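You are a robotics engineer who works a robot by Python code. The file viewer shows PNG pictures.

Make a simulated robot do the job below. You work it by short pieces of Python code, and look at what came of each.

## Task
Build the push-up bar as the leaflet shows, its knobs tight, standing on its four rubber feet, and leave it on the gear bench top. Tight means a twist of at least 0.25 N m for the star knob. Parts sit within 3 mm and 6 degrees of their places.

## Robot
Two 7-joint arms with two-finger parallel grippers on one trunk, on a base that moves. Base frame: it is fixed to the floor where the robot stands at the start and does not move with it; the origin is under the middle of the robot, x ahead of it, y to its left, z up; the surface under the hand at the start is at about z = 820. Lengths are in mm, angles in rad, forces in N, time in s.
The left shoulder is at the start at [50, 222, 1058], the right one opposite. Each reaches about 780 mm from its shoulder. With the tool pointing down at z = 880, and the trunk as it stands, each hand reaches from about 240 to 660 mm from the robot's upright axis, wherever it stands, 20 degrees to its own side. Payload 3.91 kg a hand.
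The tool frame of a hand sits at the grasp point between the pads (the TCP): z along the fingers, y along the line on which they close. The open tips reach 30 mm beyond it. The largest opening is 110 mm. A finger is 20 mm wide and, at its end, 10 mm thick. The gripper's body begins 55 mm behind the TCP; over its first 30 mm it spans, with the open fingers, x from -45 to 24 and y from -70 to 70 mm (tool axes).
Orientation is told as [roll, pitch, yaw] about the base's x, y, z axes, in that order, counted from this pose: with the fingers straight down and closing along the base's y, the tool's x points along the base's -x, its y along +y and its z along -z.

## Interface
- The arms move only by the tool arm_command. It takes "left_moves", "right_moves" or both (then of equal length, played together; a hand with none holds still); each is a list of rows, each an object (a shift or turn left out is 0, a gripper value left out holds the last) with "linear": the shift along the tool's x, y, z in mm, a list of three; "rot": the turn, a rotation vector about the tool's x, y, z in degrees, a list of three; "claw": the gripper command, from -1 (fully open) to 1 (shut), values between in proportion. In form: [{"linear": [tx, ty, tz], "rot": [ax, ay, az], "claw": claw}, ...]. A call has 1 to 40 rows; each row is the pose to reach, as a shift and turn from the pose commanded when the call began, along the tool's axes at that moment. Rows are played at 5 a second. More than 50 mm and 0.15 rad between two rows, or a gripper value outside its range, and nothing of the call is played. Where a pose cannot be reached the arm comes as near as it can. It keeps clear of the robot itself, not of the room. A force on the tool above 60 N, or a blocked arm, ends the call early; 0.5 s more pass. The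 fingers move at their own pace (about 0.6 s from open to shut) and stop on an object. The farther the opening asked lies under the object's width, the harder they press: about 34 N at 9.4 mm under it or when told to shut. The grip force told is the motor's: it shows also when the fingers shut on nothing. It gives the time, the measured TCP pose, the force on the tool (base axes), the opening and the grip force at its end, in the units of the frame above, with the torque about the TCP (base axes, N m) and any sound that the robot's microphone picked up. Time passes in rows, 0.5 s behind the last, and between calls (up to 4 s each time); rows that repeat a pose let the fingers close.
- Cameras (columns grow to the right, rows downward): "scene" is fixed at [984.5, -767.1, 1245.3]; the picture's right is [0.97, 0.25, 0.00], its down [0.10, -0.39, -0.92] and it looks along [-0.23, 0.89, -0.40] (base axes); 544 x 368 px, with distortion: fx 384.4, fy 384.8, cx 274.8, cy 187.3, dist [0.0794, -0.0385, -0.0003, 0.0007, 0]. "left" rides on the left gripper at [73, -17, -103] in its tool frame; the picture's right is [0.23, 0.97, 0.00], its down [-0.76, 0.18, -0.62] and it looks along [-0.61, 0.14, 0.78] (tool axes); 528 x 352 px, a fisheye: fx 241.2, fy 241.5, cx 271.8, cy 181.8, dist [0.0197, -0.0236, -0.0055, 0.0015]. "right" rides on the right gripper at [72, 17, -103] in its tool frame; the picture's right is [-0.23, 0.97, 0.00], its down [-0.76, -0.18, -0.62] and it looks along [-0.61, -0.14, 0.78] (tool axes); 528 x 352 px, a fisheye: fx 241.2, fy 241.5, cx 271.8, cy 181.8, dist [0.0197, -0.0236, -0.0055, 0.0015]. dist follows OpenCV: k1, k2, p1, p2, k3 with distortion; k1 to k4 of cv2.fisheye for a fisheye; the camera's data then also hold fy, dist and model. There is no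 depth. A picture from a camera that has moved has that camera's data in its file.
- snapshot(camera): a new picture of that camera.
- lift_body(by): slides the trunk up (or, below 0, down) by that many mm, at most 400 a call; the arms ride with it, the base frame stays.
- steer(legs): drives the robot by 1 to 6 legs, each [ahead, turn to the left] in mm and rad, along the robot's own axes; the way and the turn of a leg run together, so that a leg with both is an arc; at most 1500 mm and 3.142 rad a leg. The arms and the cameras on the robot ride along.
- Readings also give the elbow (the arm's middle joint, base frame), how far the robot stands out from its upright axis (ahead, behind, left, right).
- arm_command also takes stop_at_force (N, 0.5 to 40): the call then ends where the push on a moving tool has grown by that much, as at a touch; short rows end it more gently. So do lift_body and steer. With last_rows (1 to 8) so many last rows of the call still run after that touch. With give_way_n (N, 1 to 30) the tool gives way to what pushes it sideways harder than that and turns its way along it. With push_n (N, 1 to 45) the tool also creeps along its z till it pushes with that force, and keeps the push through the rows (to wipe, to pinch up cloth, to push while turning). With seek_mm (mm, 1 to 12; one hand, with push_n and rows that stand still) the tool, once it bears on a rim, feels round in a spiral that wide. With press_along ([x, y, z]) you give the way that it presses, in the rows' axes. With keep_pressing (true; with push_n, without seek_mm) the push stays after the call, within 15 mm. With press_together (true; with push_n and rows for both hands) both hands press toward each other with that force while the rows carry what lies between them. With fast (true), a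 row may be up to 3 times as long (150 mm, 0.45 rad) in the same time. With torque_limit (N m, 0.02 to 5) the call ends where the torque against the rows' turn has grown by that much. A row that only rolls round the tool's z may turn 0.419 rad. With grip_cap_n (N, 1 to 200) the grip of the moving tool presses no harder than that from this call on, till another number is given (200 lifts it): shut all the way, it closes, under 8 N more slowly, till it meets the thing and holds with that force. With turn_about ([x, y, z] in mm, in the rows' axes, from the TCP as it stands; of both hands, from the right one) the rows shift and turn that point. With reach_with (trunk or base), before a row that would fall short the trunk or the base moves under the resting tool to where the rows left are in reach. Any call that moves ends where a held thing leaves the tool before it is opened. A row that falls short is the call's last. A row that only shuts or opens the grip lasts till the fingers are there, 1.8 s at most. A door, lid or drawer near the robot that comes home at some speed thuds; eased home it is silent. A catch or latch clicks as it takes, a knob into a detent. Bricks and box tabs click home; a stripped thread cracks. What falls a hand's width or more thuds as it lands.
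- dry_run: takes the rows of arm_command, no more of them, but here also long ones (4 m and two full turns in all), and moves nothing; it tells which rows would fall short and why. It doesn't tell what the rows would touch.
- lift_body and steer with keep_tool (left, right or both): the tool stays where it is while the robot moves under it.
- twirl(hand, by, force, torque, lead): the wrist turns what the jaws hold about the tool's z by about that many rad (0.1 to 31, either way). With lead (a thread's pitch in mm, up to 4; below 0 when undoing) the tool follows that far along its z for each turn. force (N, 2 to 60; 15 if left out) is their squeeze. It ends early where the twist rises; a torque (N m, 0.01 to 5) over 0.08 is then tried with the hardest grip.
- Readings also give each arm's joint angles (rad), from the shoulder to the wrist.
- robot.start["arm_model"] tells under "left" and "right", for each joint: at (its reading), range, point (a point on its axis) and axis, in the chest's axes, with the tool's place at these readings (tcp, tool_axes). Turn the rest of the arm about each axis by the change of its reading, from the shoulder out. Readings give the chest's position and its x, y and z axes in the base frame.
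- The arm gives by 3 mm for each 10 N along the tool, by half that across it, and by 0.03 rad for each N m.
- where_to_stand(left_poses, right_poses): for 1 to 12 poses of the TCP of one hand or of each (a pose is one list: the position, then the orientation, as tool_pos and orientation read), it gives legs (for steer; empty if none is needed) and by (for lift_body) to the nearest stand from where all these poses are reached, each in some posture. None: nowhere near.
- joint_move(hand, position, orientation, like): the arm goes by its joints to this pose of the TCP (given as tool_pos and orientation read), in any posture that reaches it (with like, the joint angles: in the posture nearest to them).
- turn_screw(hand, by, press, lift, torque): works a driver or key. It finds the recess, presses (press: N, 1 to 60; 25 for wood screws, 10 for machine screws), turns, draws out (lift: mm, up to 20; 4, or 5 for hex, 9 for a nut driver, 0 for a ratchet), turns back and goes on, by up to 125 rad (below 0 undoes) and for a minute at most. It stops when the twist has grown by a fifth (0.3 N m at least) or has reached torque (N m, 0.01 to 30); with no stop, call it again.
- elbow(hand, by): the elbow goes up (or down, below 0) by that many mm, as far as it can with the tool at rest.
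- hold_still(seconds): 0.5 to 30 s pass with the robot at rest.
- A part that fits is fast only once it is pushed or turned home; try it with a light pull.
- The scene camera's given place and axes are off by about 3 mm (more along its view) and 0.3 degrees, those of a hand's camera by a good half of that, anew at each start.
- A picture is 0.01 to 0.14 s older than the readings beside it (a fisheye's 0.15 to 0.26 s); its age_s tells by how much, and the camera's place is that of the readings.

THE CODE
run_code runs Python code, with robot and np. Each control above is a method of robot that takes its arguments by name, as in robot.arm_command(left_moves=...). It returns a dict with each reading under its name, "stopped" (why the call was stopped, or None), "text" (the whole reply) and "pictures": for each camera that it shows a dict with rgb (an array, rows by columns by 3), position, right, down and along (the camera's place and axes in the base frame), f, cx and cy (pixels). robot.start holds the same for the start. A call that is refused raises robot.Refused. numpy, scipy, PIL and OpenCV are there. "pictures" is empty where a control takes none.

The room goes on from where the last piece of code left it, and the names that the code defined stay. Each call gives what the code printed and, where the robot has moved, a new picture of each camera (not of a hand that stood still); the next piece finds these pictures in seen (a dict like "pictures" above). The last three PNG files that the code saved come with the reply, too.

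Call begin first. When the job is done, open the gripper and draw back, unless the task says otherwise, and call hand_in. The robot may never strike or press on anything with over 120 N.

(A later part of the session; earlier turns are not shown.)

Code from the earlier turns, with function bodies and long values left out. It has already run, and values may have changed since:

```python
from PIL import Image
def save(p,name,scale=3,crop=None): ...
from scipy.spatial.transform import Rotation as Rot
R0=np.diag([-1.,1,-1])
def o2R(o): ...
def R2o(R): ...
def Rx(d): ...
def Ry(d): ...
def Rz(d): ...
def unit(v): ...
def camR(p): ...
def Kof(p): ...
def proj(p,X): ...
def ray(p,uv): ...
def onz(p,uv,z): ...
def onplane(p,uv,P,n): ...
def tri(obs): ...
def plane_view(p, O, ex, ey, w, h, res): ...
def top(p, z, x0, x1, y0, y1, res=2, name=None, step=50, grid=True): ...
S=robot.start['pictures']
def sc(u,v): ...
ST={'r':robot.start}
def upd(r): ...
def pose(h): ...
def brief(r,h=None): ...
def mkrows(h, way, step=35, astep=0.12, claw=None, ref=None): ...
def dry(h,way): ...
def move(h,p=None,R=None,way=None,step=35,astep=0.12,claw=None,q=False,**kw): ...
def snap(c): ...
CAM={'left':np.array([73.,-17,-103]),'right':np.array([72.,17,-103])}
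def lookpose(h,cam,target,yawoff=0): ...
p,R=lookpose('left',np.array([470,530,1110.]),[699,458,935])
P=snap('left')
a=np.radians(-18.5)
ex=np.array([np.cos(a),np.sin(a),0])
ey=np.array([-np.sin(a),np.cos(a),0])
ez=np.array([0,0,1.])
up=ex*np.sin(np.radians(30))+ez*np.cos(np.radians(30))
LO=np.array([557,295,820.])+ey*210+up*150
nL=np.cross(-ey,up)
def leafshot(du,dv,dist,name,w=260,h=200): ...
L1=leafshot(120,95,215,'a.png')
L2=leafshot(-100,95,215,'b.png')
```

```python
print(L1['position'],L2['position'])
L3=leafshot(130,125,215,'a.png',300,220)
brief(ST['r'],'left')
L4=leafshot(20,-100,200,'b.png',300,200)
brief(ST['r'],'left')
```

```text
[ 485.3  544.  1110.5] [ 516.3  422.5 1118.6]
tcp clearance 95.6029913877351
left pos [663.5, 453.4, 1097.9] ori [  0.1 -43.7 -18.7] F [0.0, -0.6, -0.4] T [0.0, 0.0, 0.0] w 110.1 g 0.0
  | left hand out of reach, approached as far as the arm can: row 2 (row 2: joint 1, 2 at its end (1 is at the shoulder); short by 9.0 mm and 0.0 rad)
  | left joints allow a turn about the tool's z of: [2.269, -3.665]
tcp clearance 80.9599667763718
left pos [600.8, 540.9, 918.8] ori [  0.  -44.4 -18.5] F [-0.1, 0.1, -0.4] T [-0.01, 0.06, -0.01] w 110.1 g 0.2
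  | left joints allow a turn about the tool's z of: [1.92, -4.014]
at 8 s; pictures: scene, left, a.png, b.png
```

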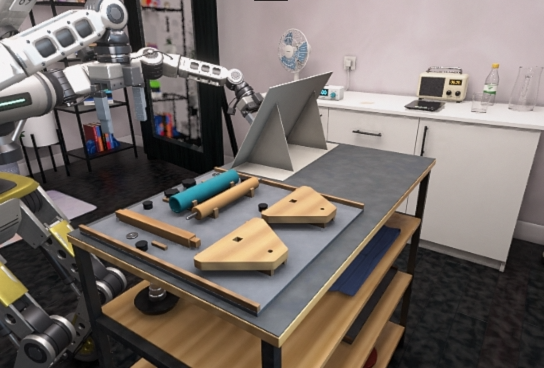

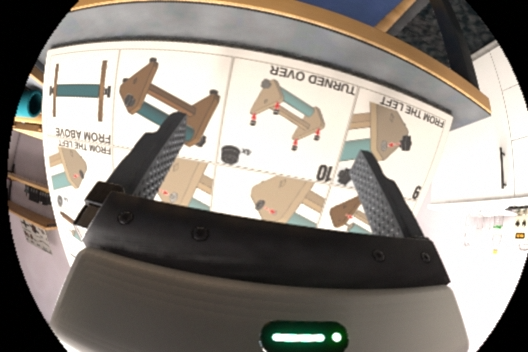

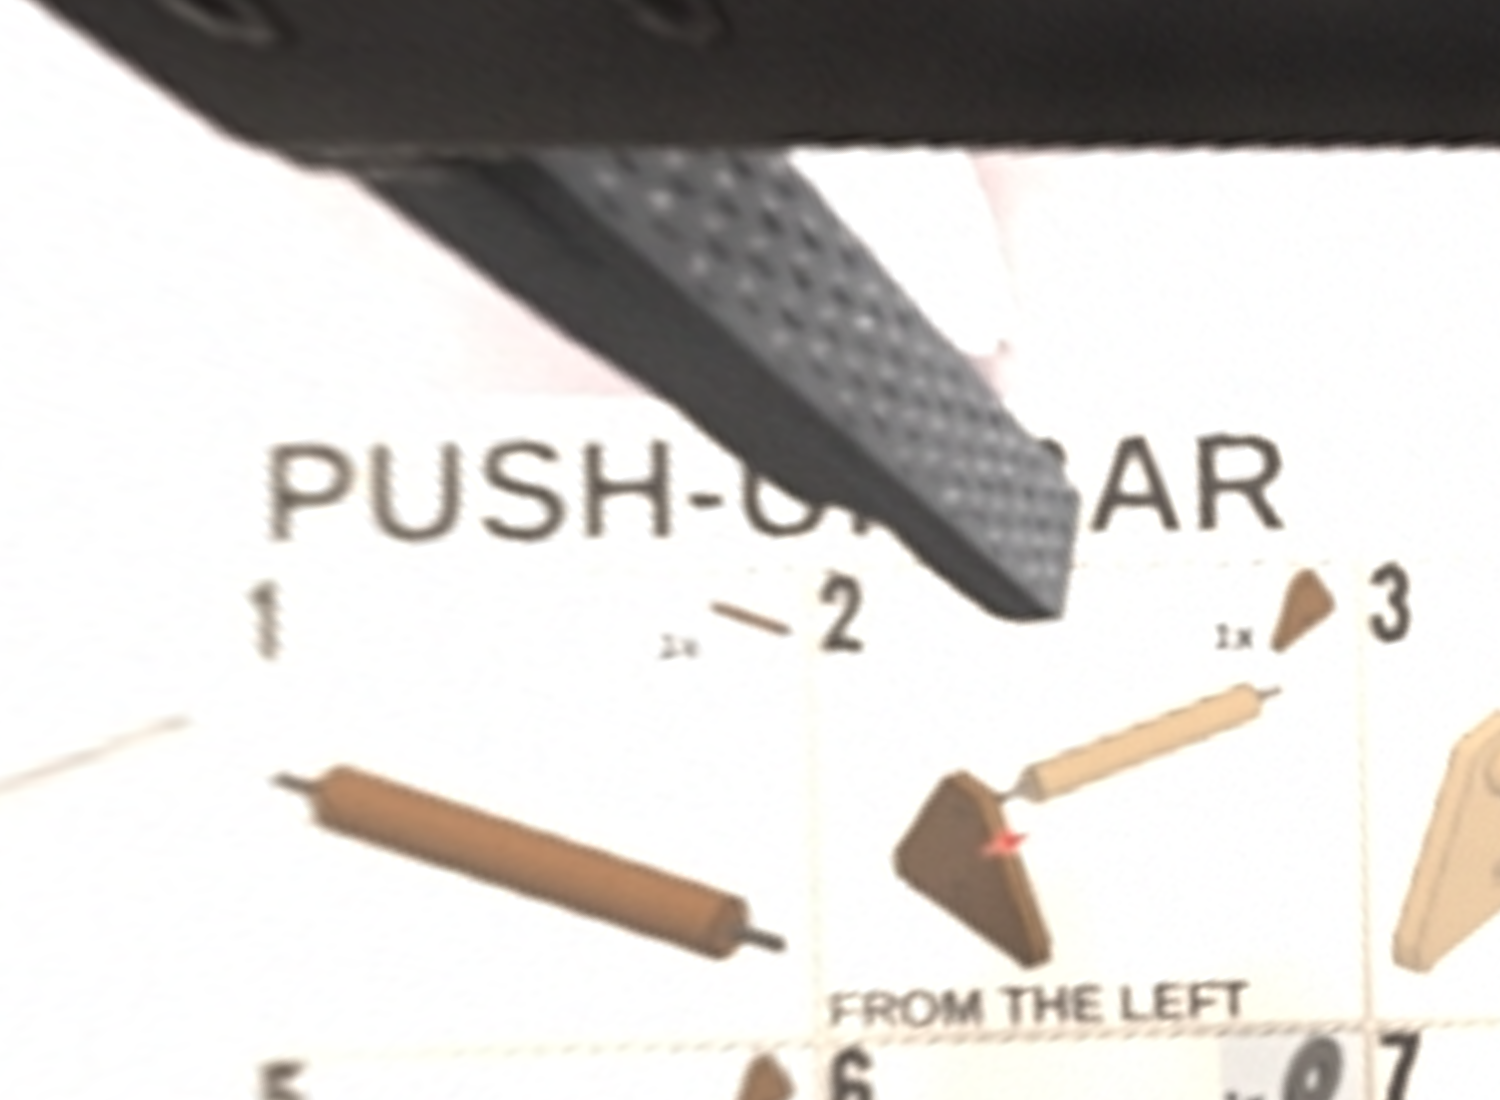

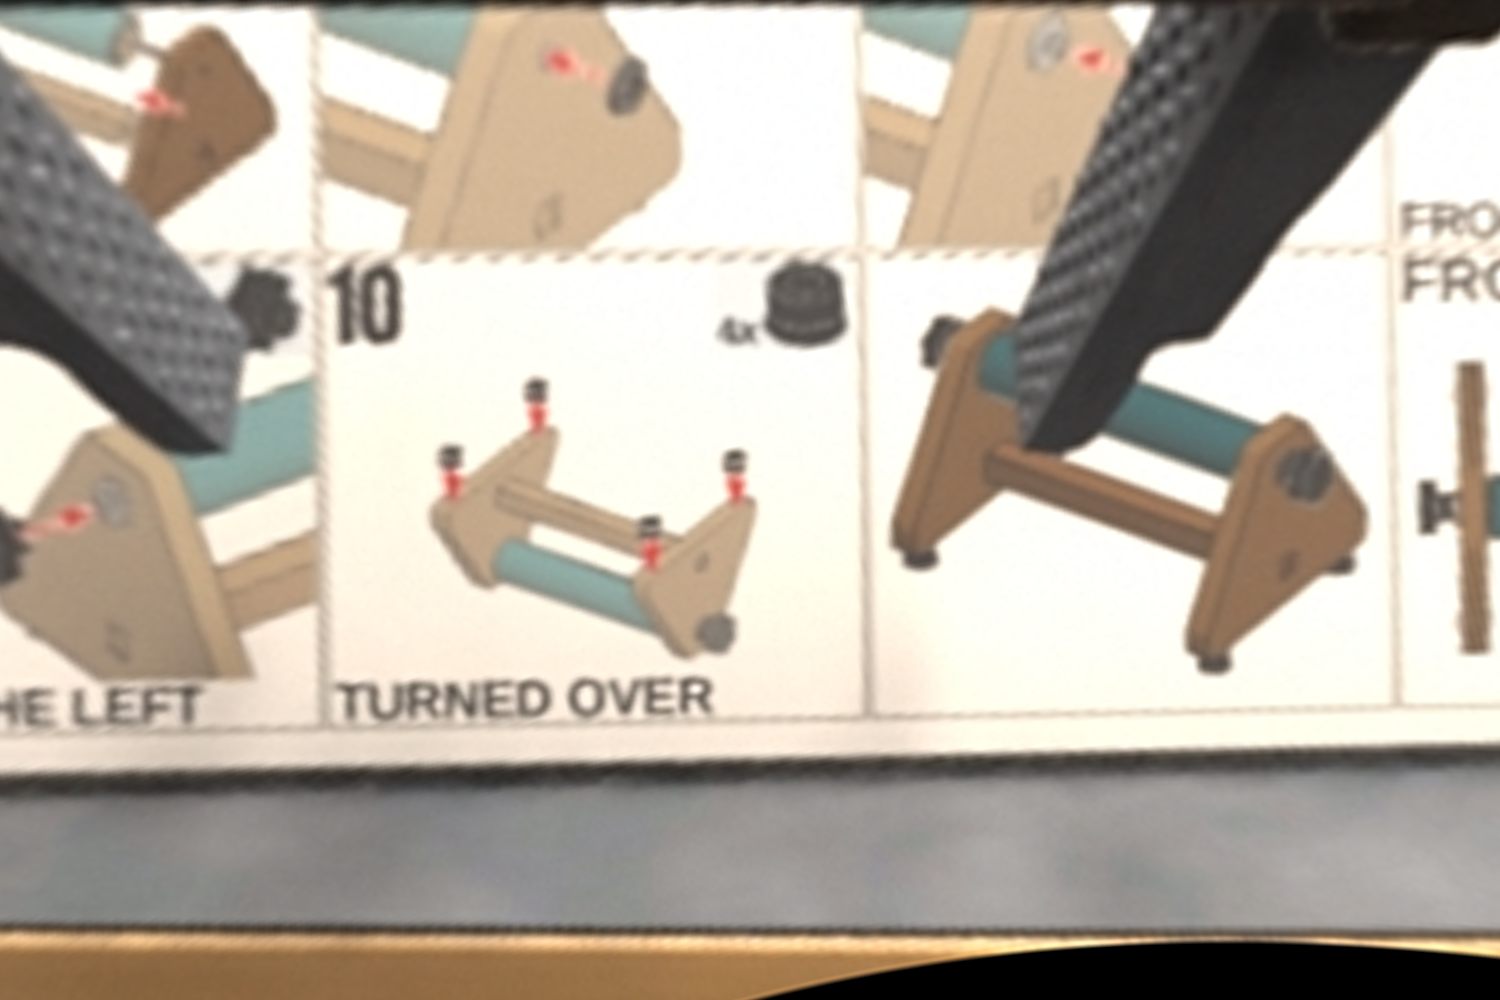

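```python
Rd=lambda yaw,pitch=0: Rz(yaw)@Ry(pitch)@R0
move('left',way=[([500,540,1050],None),([380,330,1100],Rd(-18.5))])
V={}
def view(h,cam,T,name=None,yaw=-18.5):
    d=unit(np.array(T,float)-cam)
    f=np.array([np.cos(np.radians(yaw)),np.sin(np.radians(yaw)),0])
    tilt=np.degrees(np.arctan2(d@f,-d[2]))-23
    R=Rz(yaw)@Ry(-tilt)@R0
    p=np.array(cam)-R@CAM[h]
    r=move(h,p,R)
    robot.hold_still(seconds=0.5)
    P=snap(h)
    if name: V[name]=P
    return P
P=view('right',np.array([520,0,1180.]),[640,-30,820],'o1')
top(P,825,350,950,-350,300,2,'a.png')
```

```text
left pos [380.8, 327.4, 1100.4] ori [  0.1   0.2 -18.3] F [0.0, 0.2, -0.4] T [-0.03, -0.01, -0.02] w 110.1 g 0.1
  | left joints allow a turn about the tool's z of: [3.316, -2.967]
right pos [561.2, -40.8, 1069.8] ori [ -0.1   3.6 -16.5] F [-0.4, 0.2, 0.7] T [0.02, 0.02, 0.01] w 110.1 g 0.1
  | right hand out of reach, approached as far as the arm can: row 4 (row 4: the arm is stretched; short by 15.0 mm and 0.035 rad)
  | right joints allow a turn about the tool's z of: [5.411, -0.524]
at 12 s; pictures: scene, right, left, a.png
```

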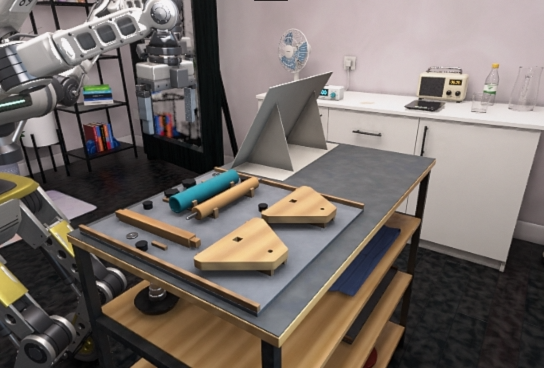

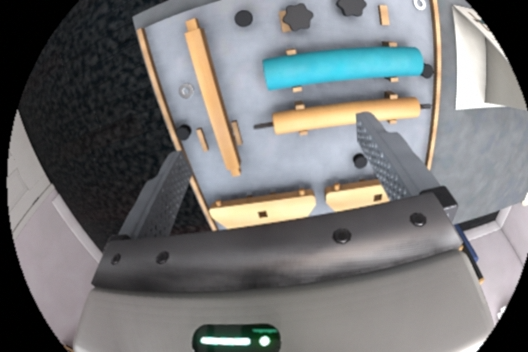

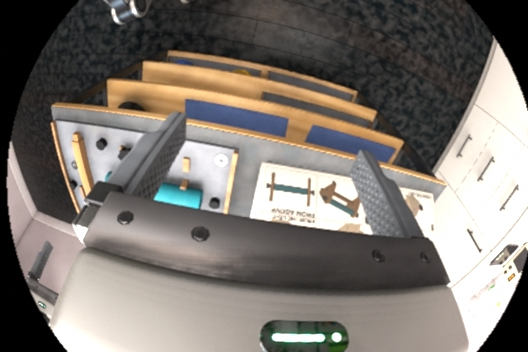

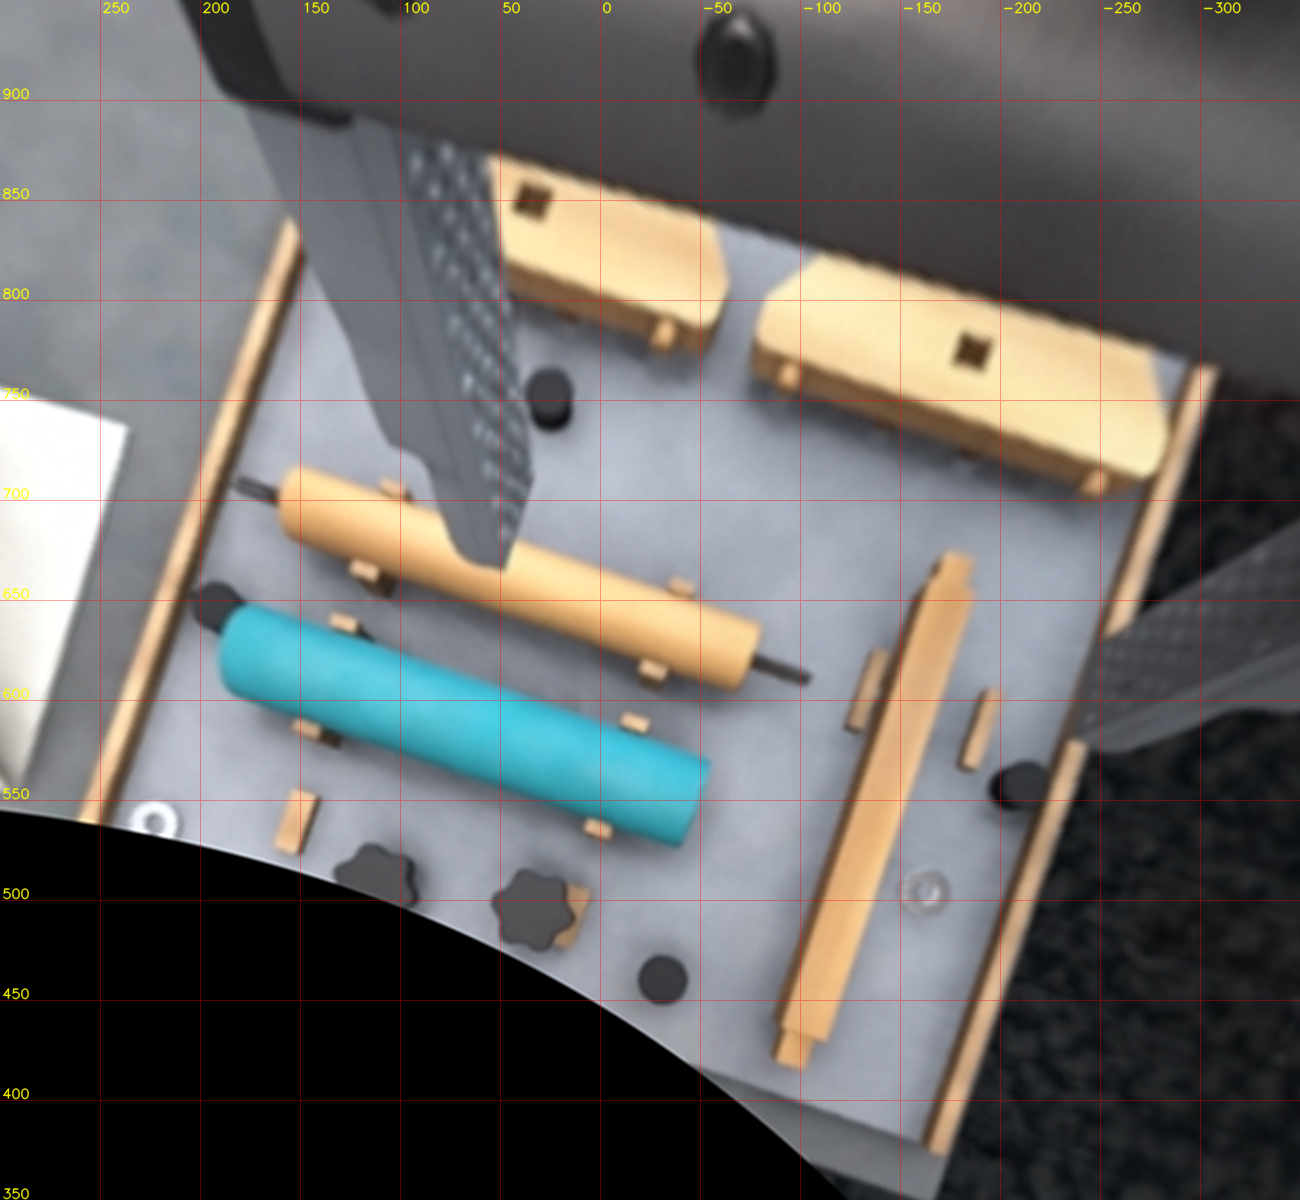

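```python
top(V['o1'],0,-600,1900,-1800,700,0.5,'a.png',step=200)
top(S['scene'],0,-600,2400,-1000,2000,0.4,'b.png',step=200)
# bench heading from mat edges
P=S['right']
A=onz(P,(150+145/4-.4,160/4-.4),822);B=onz(P,(150+1205/4-.4,348/4-.4),822)
print(A,B,np.degrees(np.arctan2(*(B-A)[[0,1]])))
```

```text
[ 381.56 -159.99  822.  ] [524.98 251.81 822.  ] 19.202058671023103
at 12 s; pictures: a.png, b.png
```

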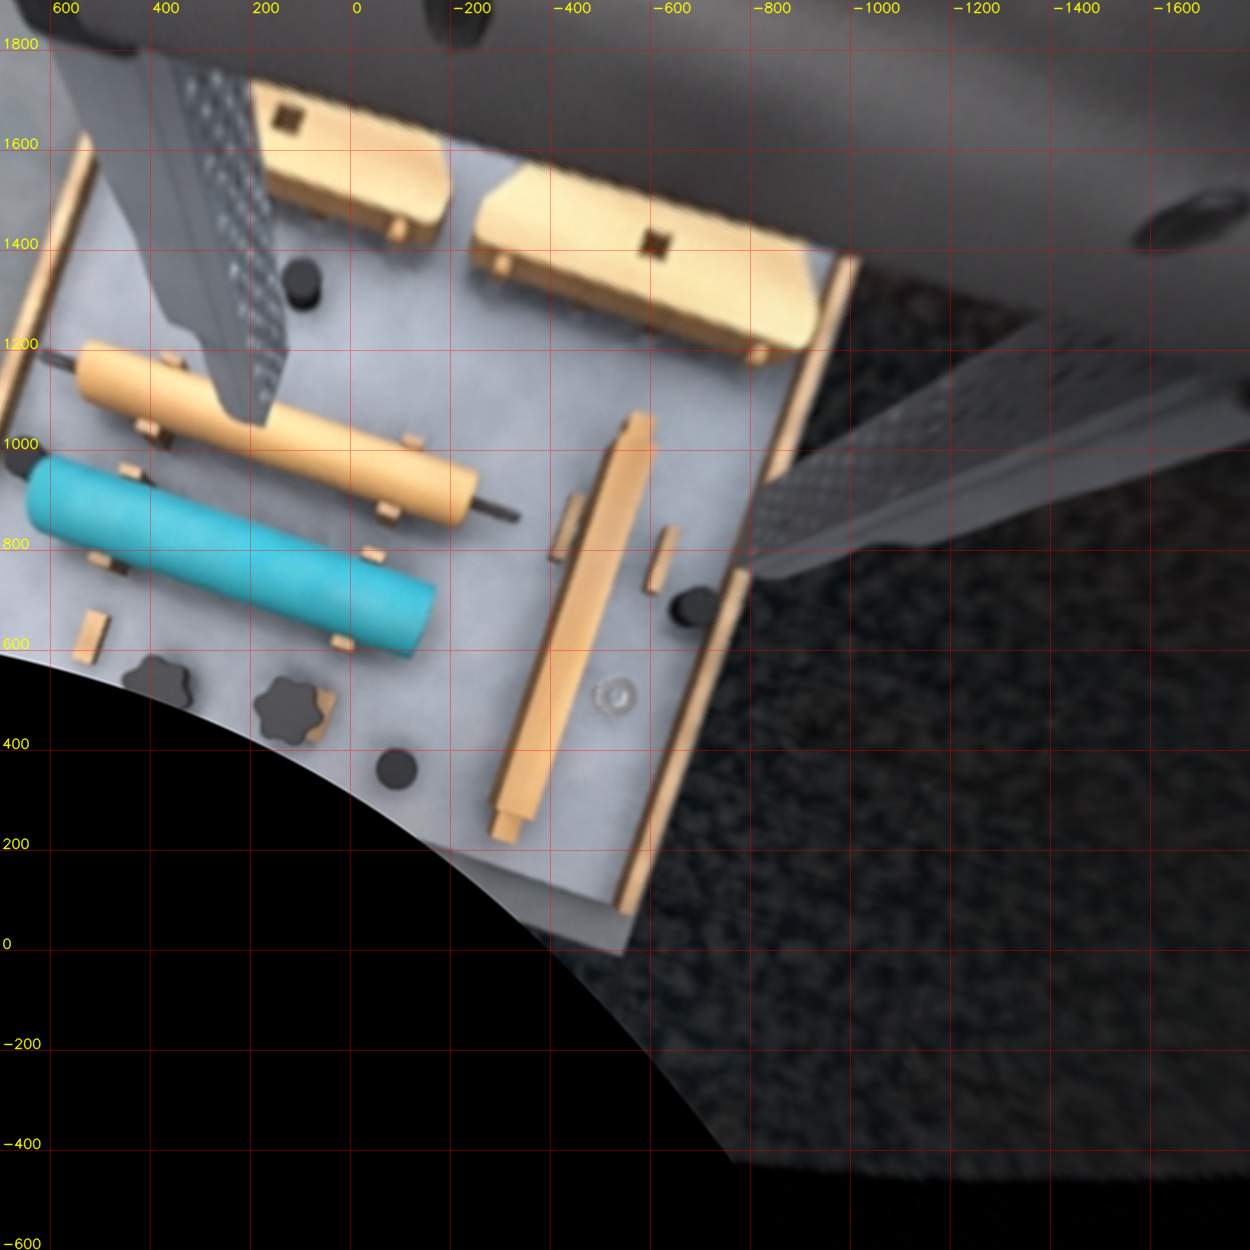

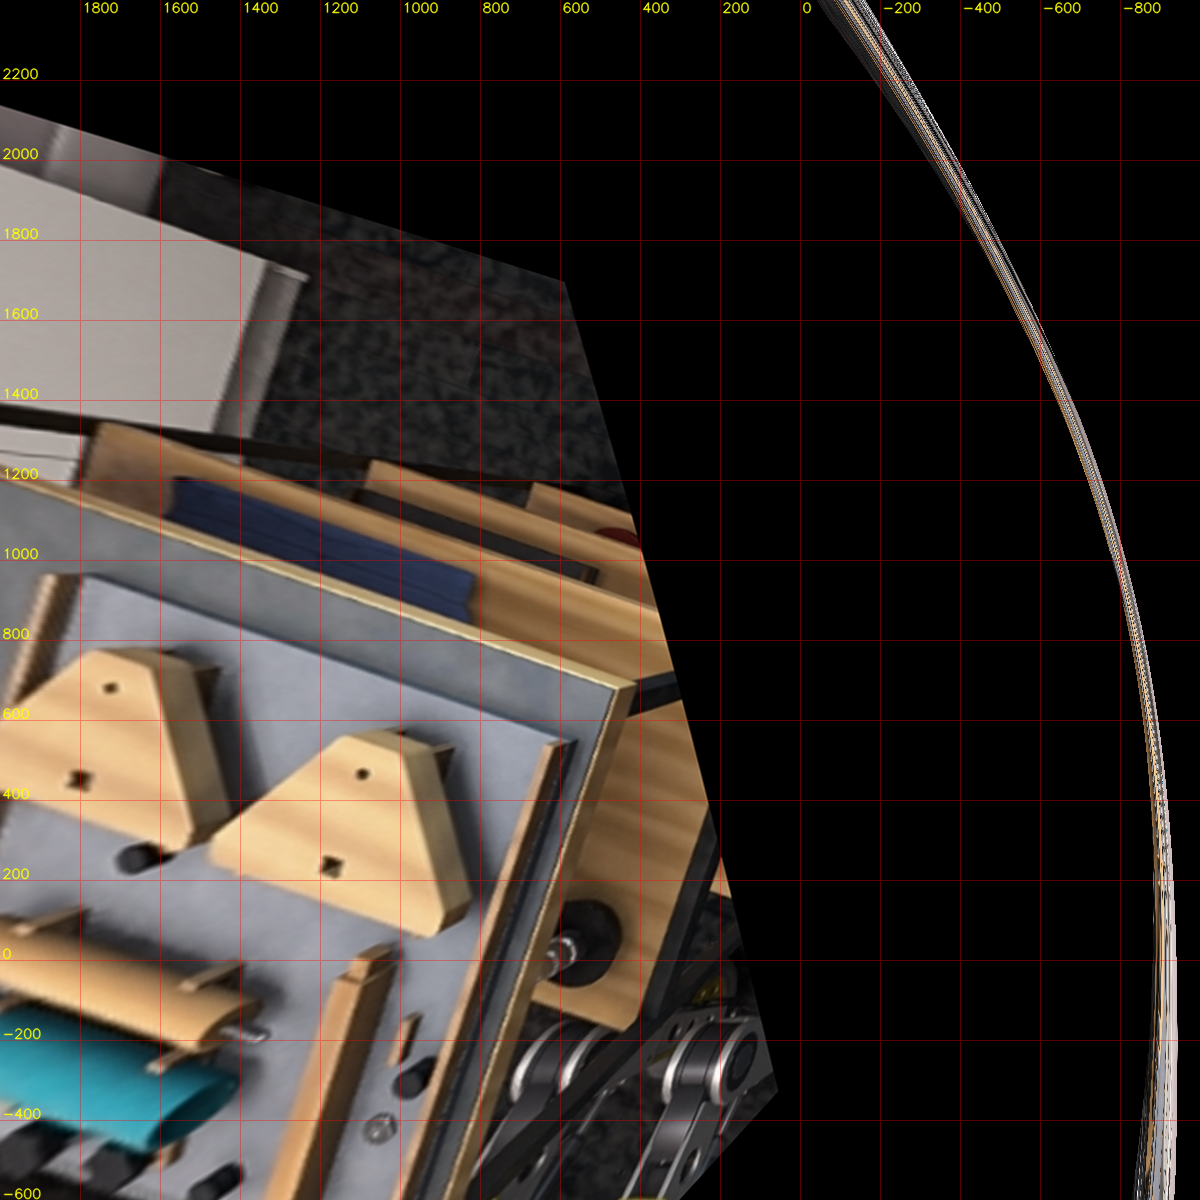

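```python
Rb=Rz(-19.0)
def cv(p):
    q=dict(p)
    for k in ('position','right','down','along'): q[k]=Rb.T@np.array(p[k],float)
    return q
def snap(c):
    return cv(robot.snapshot(camera=c)['pictures'][c])
def pose(h): 
    r=ST['r']; return Rb.T@np.array(r[h+'_tool_pos'],float),Rb.T@o2R(r[h+'_orientation'])
def force(h): return Rb.T@np.array(ST['r'][h+'_ft_force'])
def torque(h): return Rb.T@np.array(ST['r'][h+'_torque'])
def base():
    x,y,t=ST['r']['robot x, y, heading']; p=Rb.T@np.array([x,y,0]); return np.array([p[0],p[1],np.degrees(t)+19])
def brief(r,h=None):
    hs=[h] if h else ['left','right']
    for k in hs:
        if k+'_tool_pos' in r:
            p,R=pose(k)
            print(k,'p',p.round(1),'z',R[:,2].round(3),'x',R[:,0].round(3),'F',force(k).round(1),'T',torque(k).round(2),'w',r[k+'_grip_width'],'g',r[k+'_grasp_force'])
    if r.get('stopped'): print('STOPPED:',r['stopped'])
    known=('t:','left_','right_','trunk travel','robot x','stands out','chest ','left joints allow','right joints allow')
    for l in r['text'].split('\n'):
        if l.strip() and not l.startswith(known): print('  |',l)
def state():
    r=ST['r']; print('base',base(),'out',r['stands out'],'trunk',r['trunk travel left (down, up)'],'chest',Rb.T@np.array(r['chest position']))
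    for h in ('left','right'): print(h,r[h+'_joint angles'],'elbow',Rb.T@np.array(r[h+'_elbow']))
def hold(s=0.5): return upd(robot.hold_still(seconds=s))
SS={k:cv(v) for k,v in S.items()}; V={k:cv(v) for k,v in V.items()}
AM=robot.start['arm_model']
def fk(h,q,full=False):
    m=AM[h]; R=np.eye(3); t=np.zeros(3); pts=[];axs=[]
    for i in range(7):
        a=unit(m['axis'][i]); c=np.array(m['point'][i])
        pts.append(R@c+t); axs.append(R@a)
        Ri=Rot.from_rotvec(a*(q[i]-m['at'][i])).as_matrix()
        t=t+R@(c-Ri@c); R=R@Ri
    p=R@np.array(m['tcp'])+t; Rt=R@np.array(m['tool_axes']).T
    return (p,Rt,np.array(pts),np.array(axs)) if full else (p,Rt)
def chest():
    r=ST['r']; return Rb.T@np.array(r['chest position']),Rb.T@np.array(r['chest axes']).T
for h in ('left','right'):
    p,R,pts,ax=fk(h,ST['r'][h+'_joint angles'],True); c,C=chest(); print(c+C@p,pose(h)[0]); 
    print(np.linalg.norm(pts[3]-pts[1]),np.linalg.norm(pts[5]-pts[3]),np.linalg.norm(p-pts[5]))
    p,R,pts,ax=fk(h,np.zeros(7),True); print(p,R,pts,ax,sep='\n')
state()
```

```text
[ 253.51  434.56 1099.66] [ 253.5   433.44 1100.5 ]
298.3414782408304 288.70171100462517 190.0000264436397
[  49.9   222.02 -775.68]
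[[-1. -0. -0.]
 [-0.  1. -0.]
 [ 0. -0. -1.]]
[[  50.    157.8     0.  ]
 [  50.    222.2     0.  ]
 [  50.03  222.18  -89.32]
 [  70.02  222.19 -297.67]
 [  50.04  222.15 -389.75]
 [  49.97  222.08 -585.68]
 [  49.93  222.05 -640.68]]
[[ 0. -1.  0.]
 [ 1.  0.  0.]
 [ 0.  0.  1.]
 [ 0. -1.  0.]
 [ 0.  0.  1.]
 [ 0. -1.  0.]
 [ 0.  0.  1.]]
[ 543.74  144.61 1070.23] [ 543.91  144.13 1069.8 ]
298.26612865107336 288.7185463636341 190.00002670746449
[  50.01 -222.4  -775.62]
[[-1. -0.  0.]
 [-0.  1. -0.]
 [-0. -0. -1.]]
[[  50.   -157.8     0.  ]
 [  50.   -222.2     0.  ]
 [  50.02 -222.26  -89.34]
 [  70.04 -222.26 -297.6 ]
 [  50.02 -222.26 -389.75]
 [  50.02 -222.32 -585.62]
 [  50.   -222.34 -640.62]]
[[ 0. -1.  0.]
 [-1.  0. -0.]
 [ 0. -0. -1.]
 [ 0. -1.  0.]
 [ 0. -0. -1.]
 [ 0. -1.  0.]
 [ 0. -0. -1.]]
base [-2.49 -1.07 18.94] out [619.0, 293.0, 504.0, 293.0] trunk [-302.0, 180.0] chest [   0.82    0.07 1059.9 ]
left [-0.211, 2.334, 0.466, 1.7, 2.332, -1.614, 0.094] elbow [ -32.56  444.1  1264.5 ]
right [1.939, -0.208, -1.593, 0.206, -1.349, 1.948, -2.4] elbow [ 347.91  -27.21 1163.1 ]
at 12 s; pictures: none, as the robot has not moved
```

```python
def view(h,cam,T,name=None,yaw=0,q=True):
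    d=unit(np.array(T,float)-cam)
    f=np.array([np.cos(np.radians(yaw)),np.sin(np.radians(yaw)),0])
    tilt=np.degrees(np.arctan2(d@f,-d[2]))-23
    R=Rz(yaw)@Ry(-tilt)@R0
    p=np.array(cam)-R@CAM[h]
    return shot(h,p,R,name)
def shot(h,p,R,name=None):
    r=move(h,p,R)
    hold(0.5)
    P=snap(h)
    if name: V[name]=P
    return P
move('right',[430,-50,1080],Rd(0))
r=upd(robot.steer(legs=[[0,float(np.radians(-base()[2]))],[40,0]])); brief(r); state()
P=shot('left',[500,290,960],Rd(0),'k1')
top(P,822,380,760,80,480,3,'a.png',step=20)
```

```text
right p [ 427.7  -49.9 1079. ] z [-0.    0.01 -1.  ] x [-1. -0. -0.] F [1.6 0.2 0.3] T [-0.02 -0.04  0.02] w 110.1 g 0.1
left p [ 417.4  331.6 1100.4] z [-0. -0. -1.] x [-0.95  0.31  0.  ] F [-0.5 -0.5  0.1] T [0.03 0.03 0.  ] w 110.1 g 0.0
right p [ 430.9 -183.9 1080.6] z [-0.  0. -1.] x [-0.95  0.32  0.  ] F [0.3 0.3 0.6] T [ 0.    0.   -0.03] w 110.1 g 0.0
base [40.56  1.38  0.26] out [437.0, 293.0, 504.0, 480.0] trunk [-301.0, 181.0] chest [  41.3    -0.16 1059.3 ]
left [-0.209, 2.335, 0.466, 1.696, 2.334, -1.618, 0.093] elbow [ 150.42  428.1  1263.9 ]
right [2.171, 0.778, -1.63, 1.77, -1.068, 1.834, -1.758] elbow [ 281.56 -414.09 1185.9 ]
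left p [500.8 289.8 959.9] z [ 0. -0. -1.] x [-1. -0. -0.] F [ 1.  -0.5  0.3] T [ 0.02  0.01 -0.01] w 110.1 g 0.0
at 19 s; pictures: scene, right, left, a.png
```

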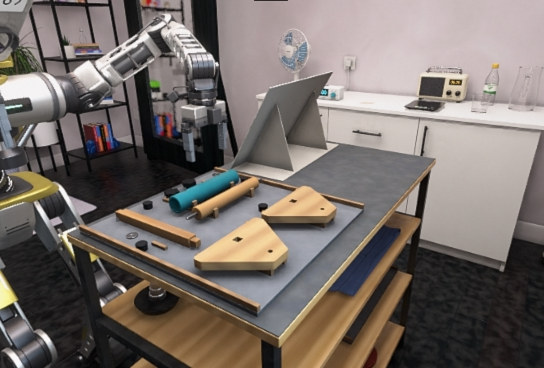

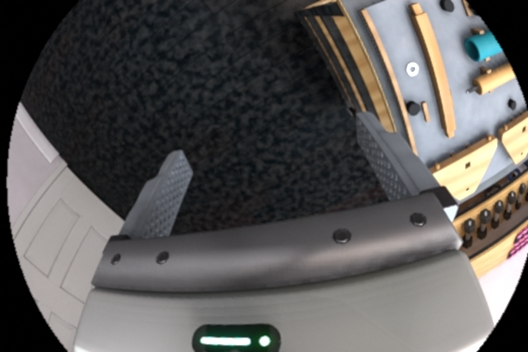

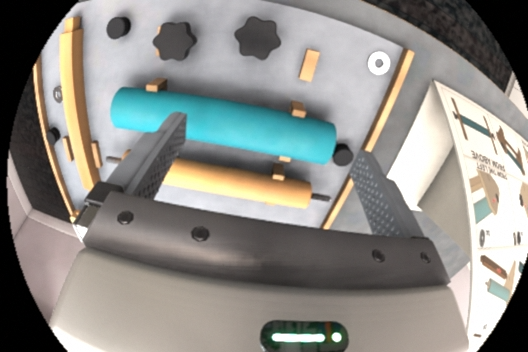

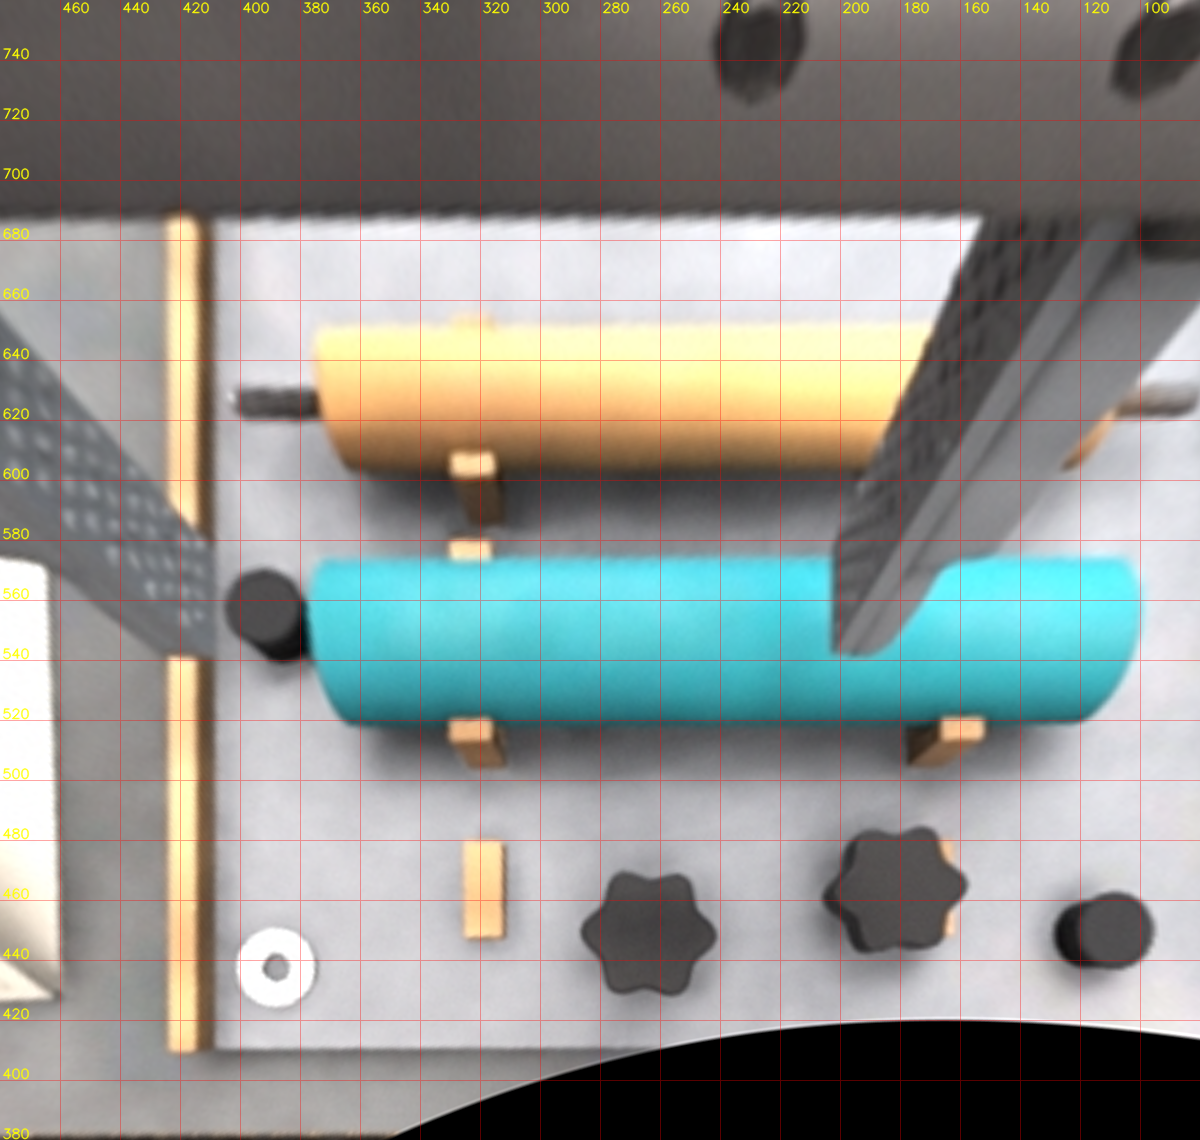

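```python
def persp(p,T,w,h,res,name=None,upv=(0,0,1)):
    # virtual pinhole view centred on T, upright
    d=unit(np.array(T,float)-p['position']); rgt=np.cross(d,upv)
    if np.linalg.norm(rgt)<0.2: rgt=np.cross(d,[1,0,0])
    rgt=unit(rgt); dn=np.cross(d,rgt)
    im=plane_view(p,T,rgt,dn,w,h,res)
    if name: Image.fromarray(im).save(name)
    return im
P=shot('left',[430,240,900],Rd(0,-45),'k2')
persp(P,[460,240,835],330,180,4.5,'a.png')
P=shot('left',[690,230,1000],Rd(0,-25),'p1')
top(P,855,620,960,-50,450,3,'b.png',step=20)
```

```text
left p [433.4 244.9 904.1] z [ 0.67  0.   -0.74] x [-0.74 -0.   -0.67] F [-0.2 -0.4  1.2] T [-0.01  0.01  0.01] w 110.1 g 0.1
  | left hand out of reach, approached as far as the arm can: row 7 (row 7: joint 4 at its end (1 is at the shoulder); short by 8.0 mm and 0.052 rad)
left p [665.1 225.7 988.4] z [ 0.45 -0.   -0.89] x [-0.89  0.   -0.45] F [ 0.1  0.1 -0.2] T [ 0.   -0.01  0.02] w 110.1 g 0.1
  | left hand out of reach, approached as far as the arm can: row 8 (row 8: joint 1, 2 at its end (1 is at the shoulder); short by 31.0 mm and 0.035 rad)
at 24 s; pictures: scene, left, a.png, b.png
```

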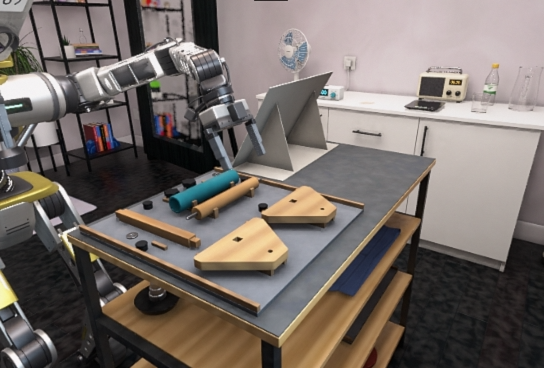

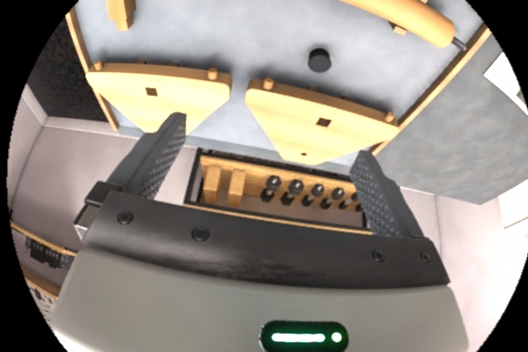

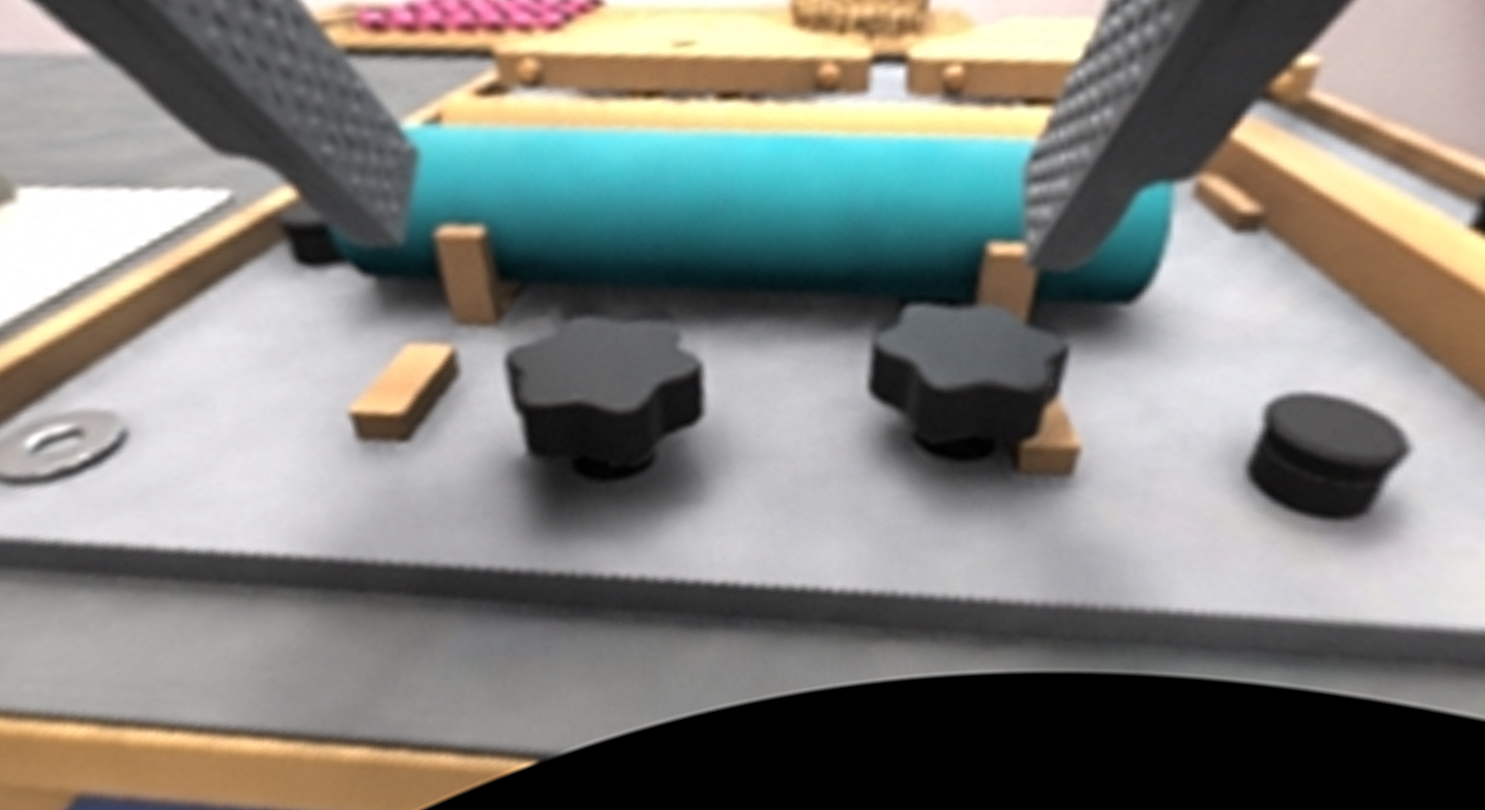

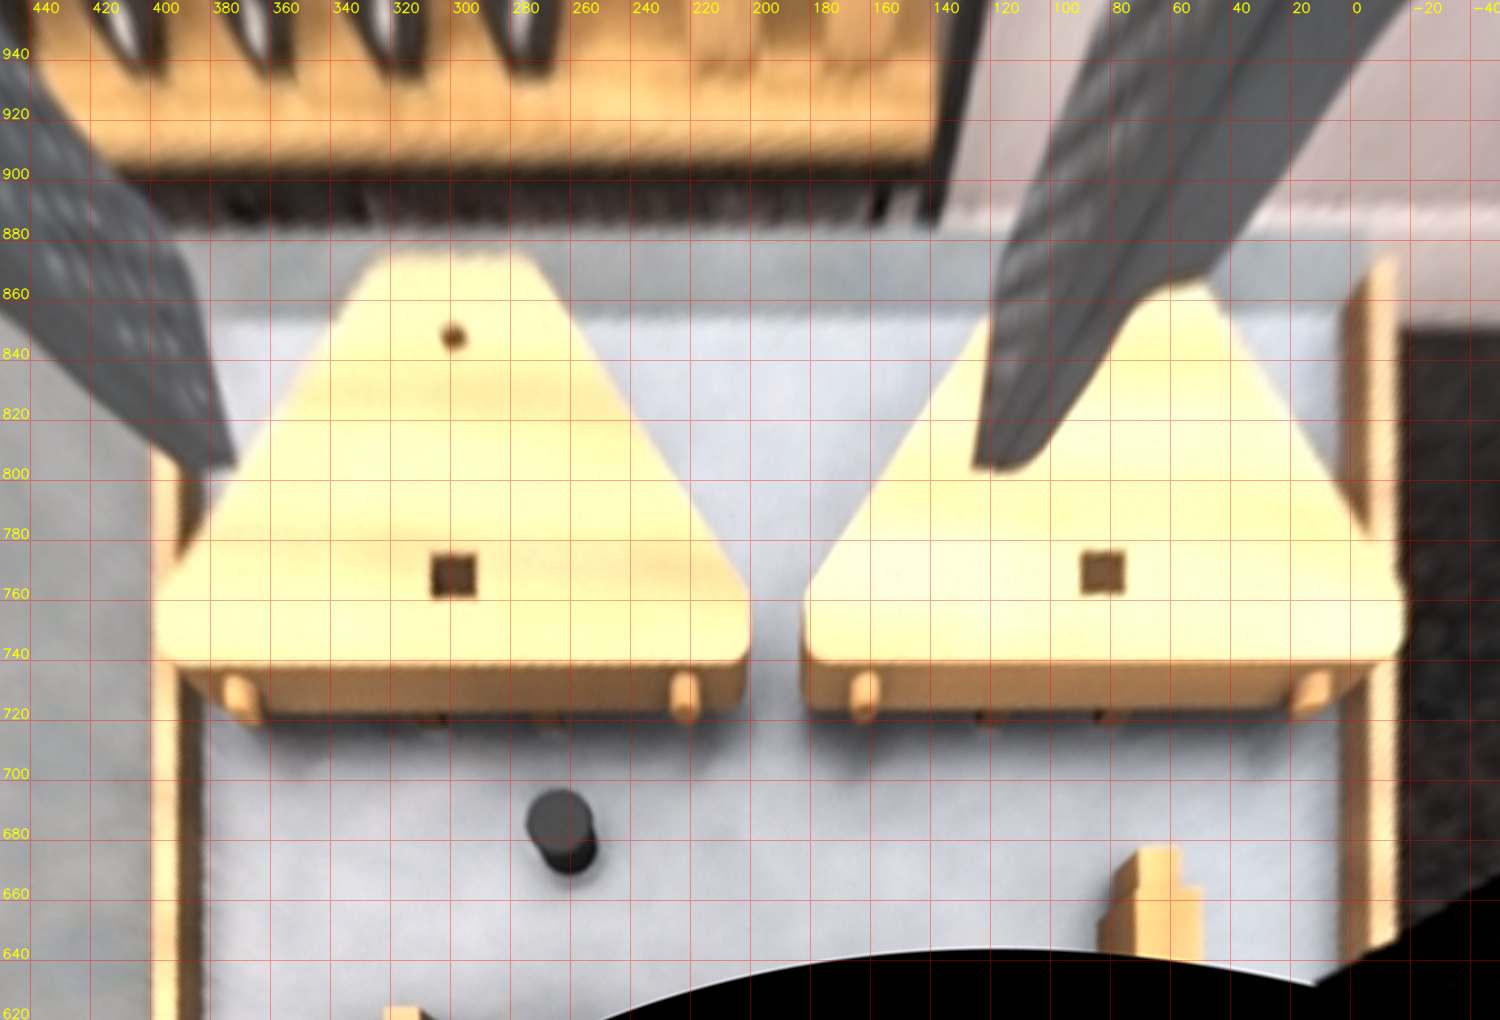

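```python
def pv(P,u,v,z): return (P,proj(P,[u,v,z]))
def pp(P,T,w,h,res,x,y,upv=(0,0,1)):
    d=unit(np.array(T,float)-P['position']); rgt=np.cross(d,upv)
    if np.linalg.norm(rgt)<0.2: rgt=np.cross(d,[1,0,0])
    rgt=unit(rgt); dn=np.cross(d,rgt)
    return (P,proj(P,np.array(T)+rgt*((x+.5)/res-w/2)+dn*((y+.5)/res-h/2)))
s=SS['scene']
print('L mortise',tri([pv(V['p1'],768.3,299,855),(s,sc(972,564))]))
print('L hole',tri([pv(V['p1'],847.5,299,855),(s,sc(1089,596))]))
print('R mortise',tri([pv(V['p1'],769.2,82.6,855),(s,sc(751,717))]))
k2=lambda x,y: pp(V['k2'],[460,240,835],330,180,4.5,x,y)
print('washer',tri([pv(V['k1'],437.7,388,822),k2(55,440)]))
print('knob1 top',tri([pv(V['k1'],448.7,263.6,822),k2(605,360)]))
print('knob2 top',tri([pv(V['k1'],464,180,822),k2(968,345)]))
print('foot top',tri([pv(V['k1'],449.7,108.3,822),k2(1336,430)]))
print('block corner',tri([pv(V['k1'],447.5,325.5,822),k2(350,413)]))
print('cradle top',tri([pv(V['k1'],516.5,323,822),k2(461,231)]))
for n,P in (('a.png',s),('b.png',V['o1'])):
    top(P,857,620,960,-50,450,3,n,step=20)
```

```text
L mortise (array([763.1 , 296.34, 858.49]), [array([-0.4, -0.9]), array([ 0.3, -0.4])])
L hole (array([839.66, 296.11, 859.08]), [array([-0.3, -0.7]), array([ 0.3, -0.4])])
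R mortise (array([764.89,  86.16, 859.6 ]), [array([0.5, 0.5]), array([-0.5,  0.2])])
washer (array([436.69, 383.49, 832.94]), [array([ 0.8, -0.2]), array([-0.9, -0.3])])
knob1 top (array([445.68, 265.33, 853.38]), [array([ 0.6, -0.1]), array([-0.8, -0. ])])
knob2 top (array([459.19, 192.72, 852.99]), [array([0.8, 0. ]), array([-1. ,  0.2])])
foot top (array([447.69, 123.56, 843.85]), [array([0.3, 0. ]), array([-0.4,  0.1])])
block corner (array([446.02, 322.51, 837.2 ]), [array([ 0.4, -0.1]), array([-0.5, -0.1])])
cradle top (array([503.47, 316.48, 856.34]), [array([ 0.7, -0.1]), array([-0.7, -0.1])])
at 24 s; pictures: a.png, b.png
```

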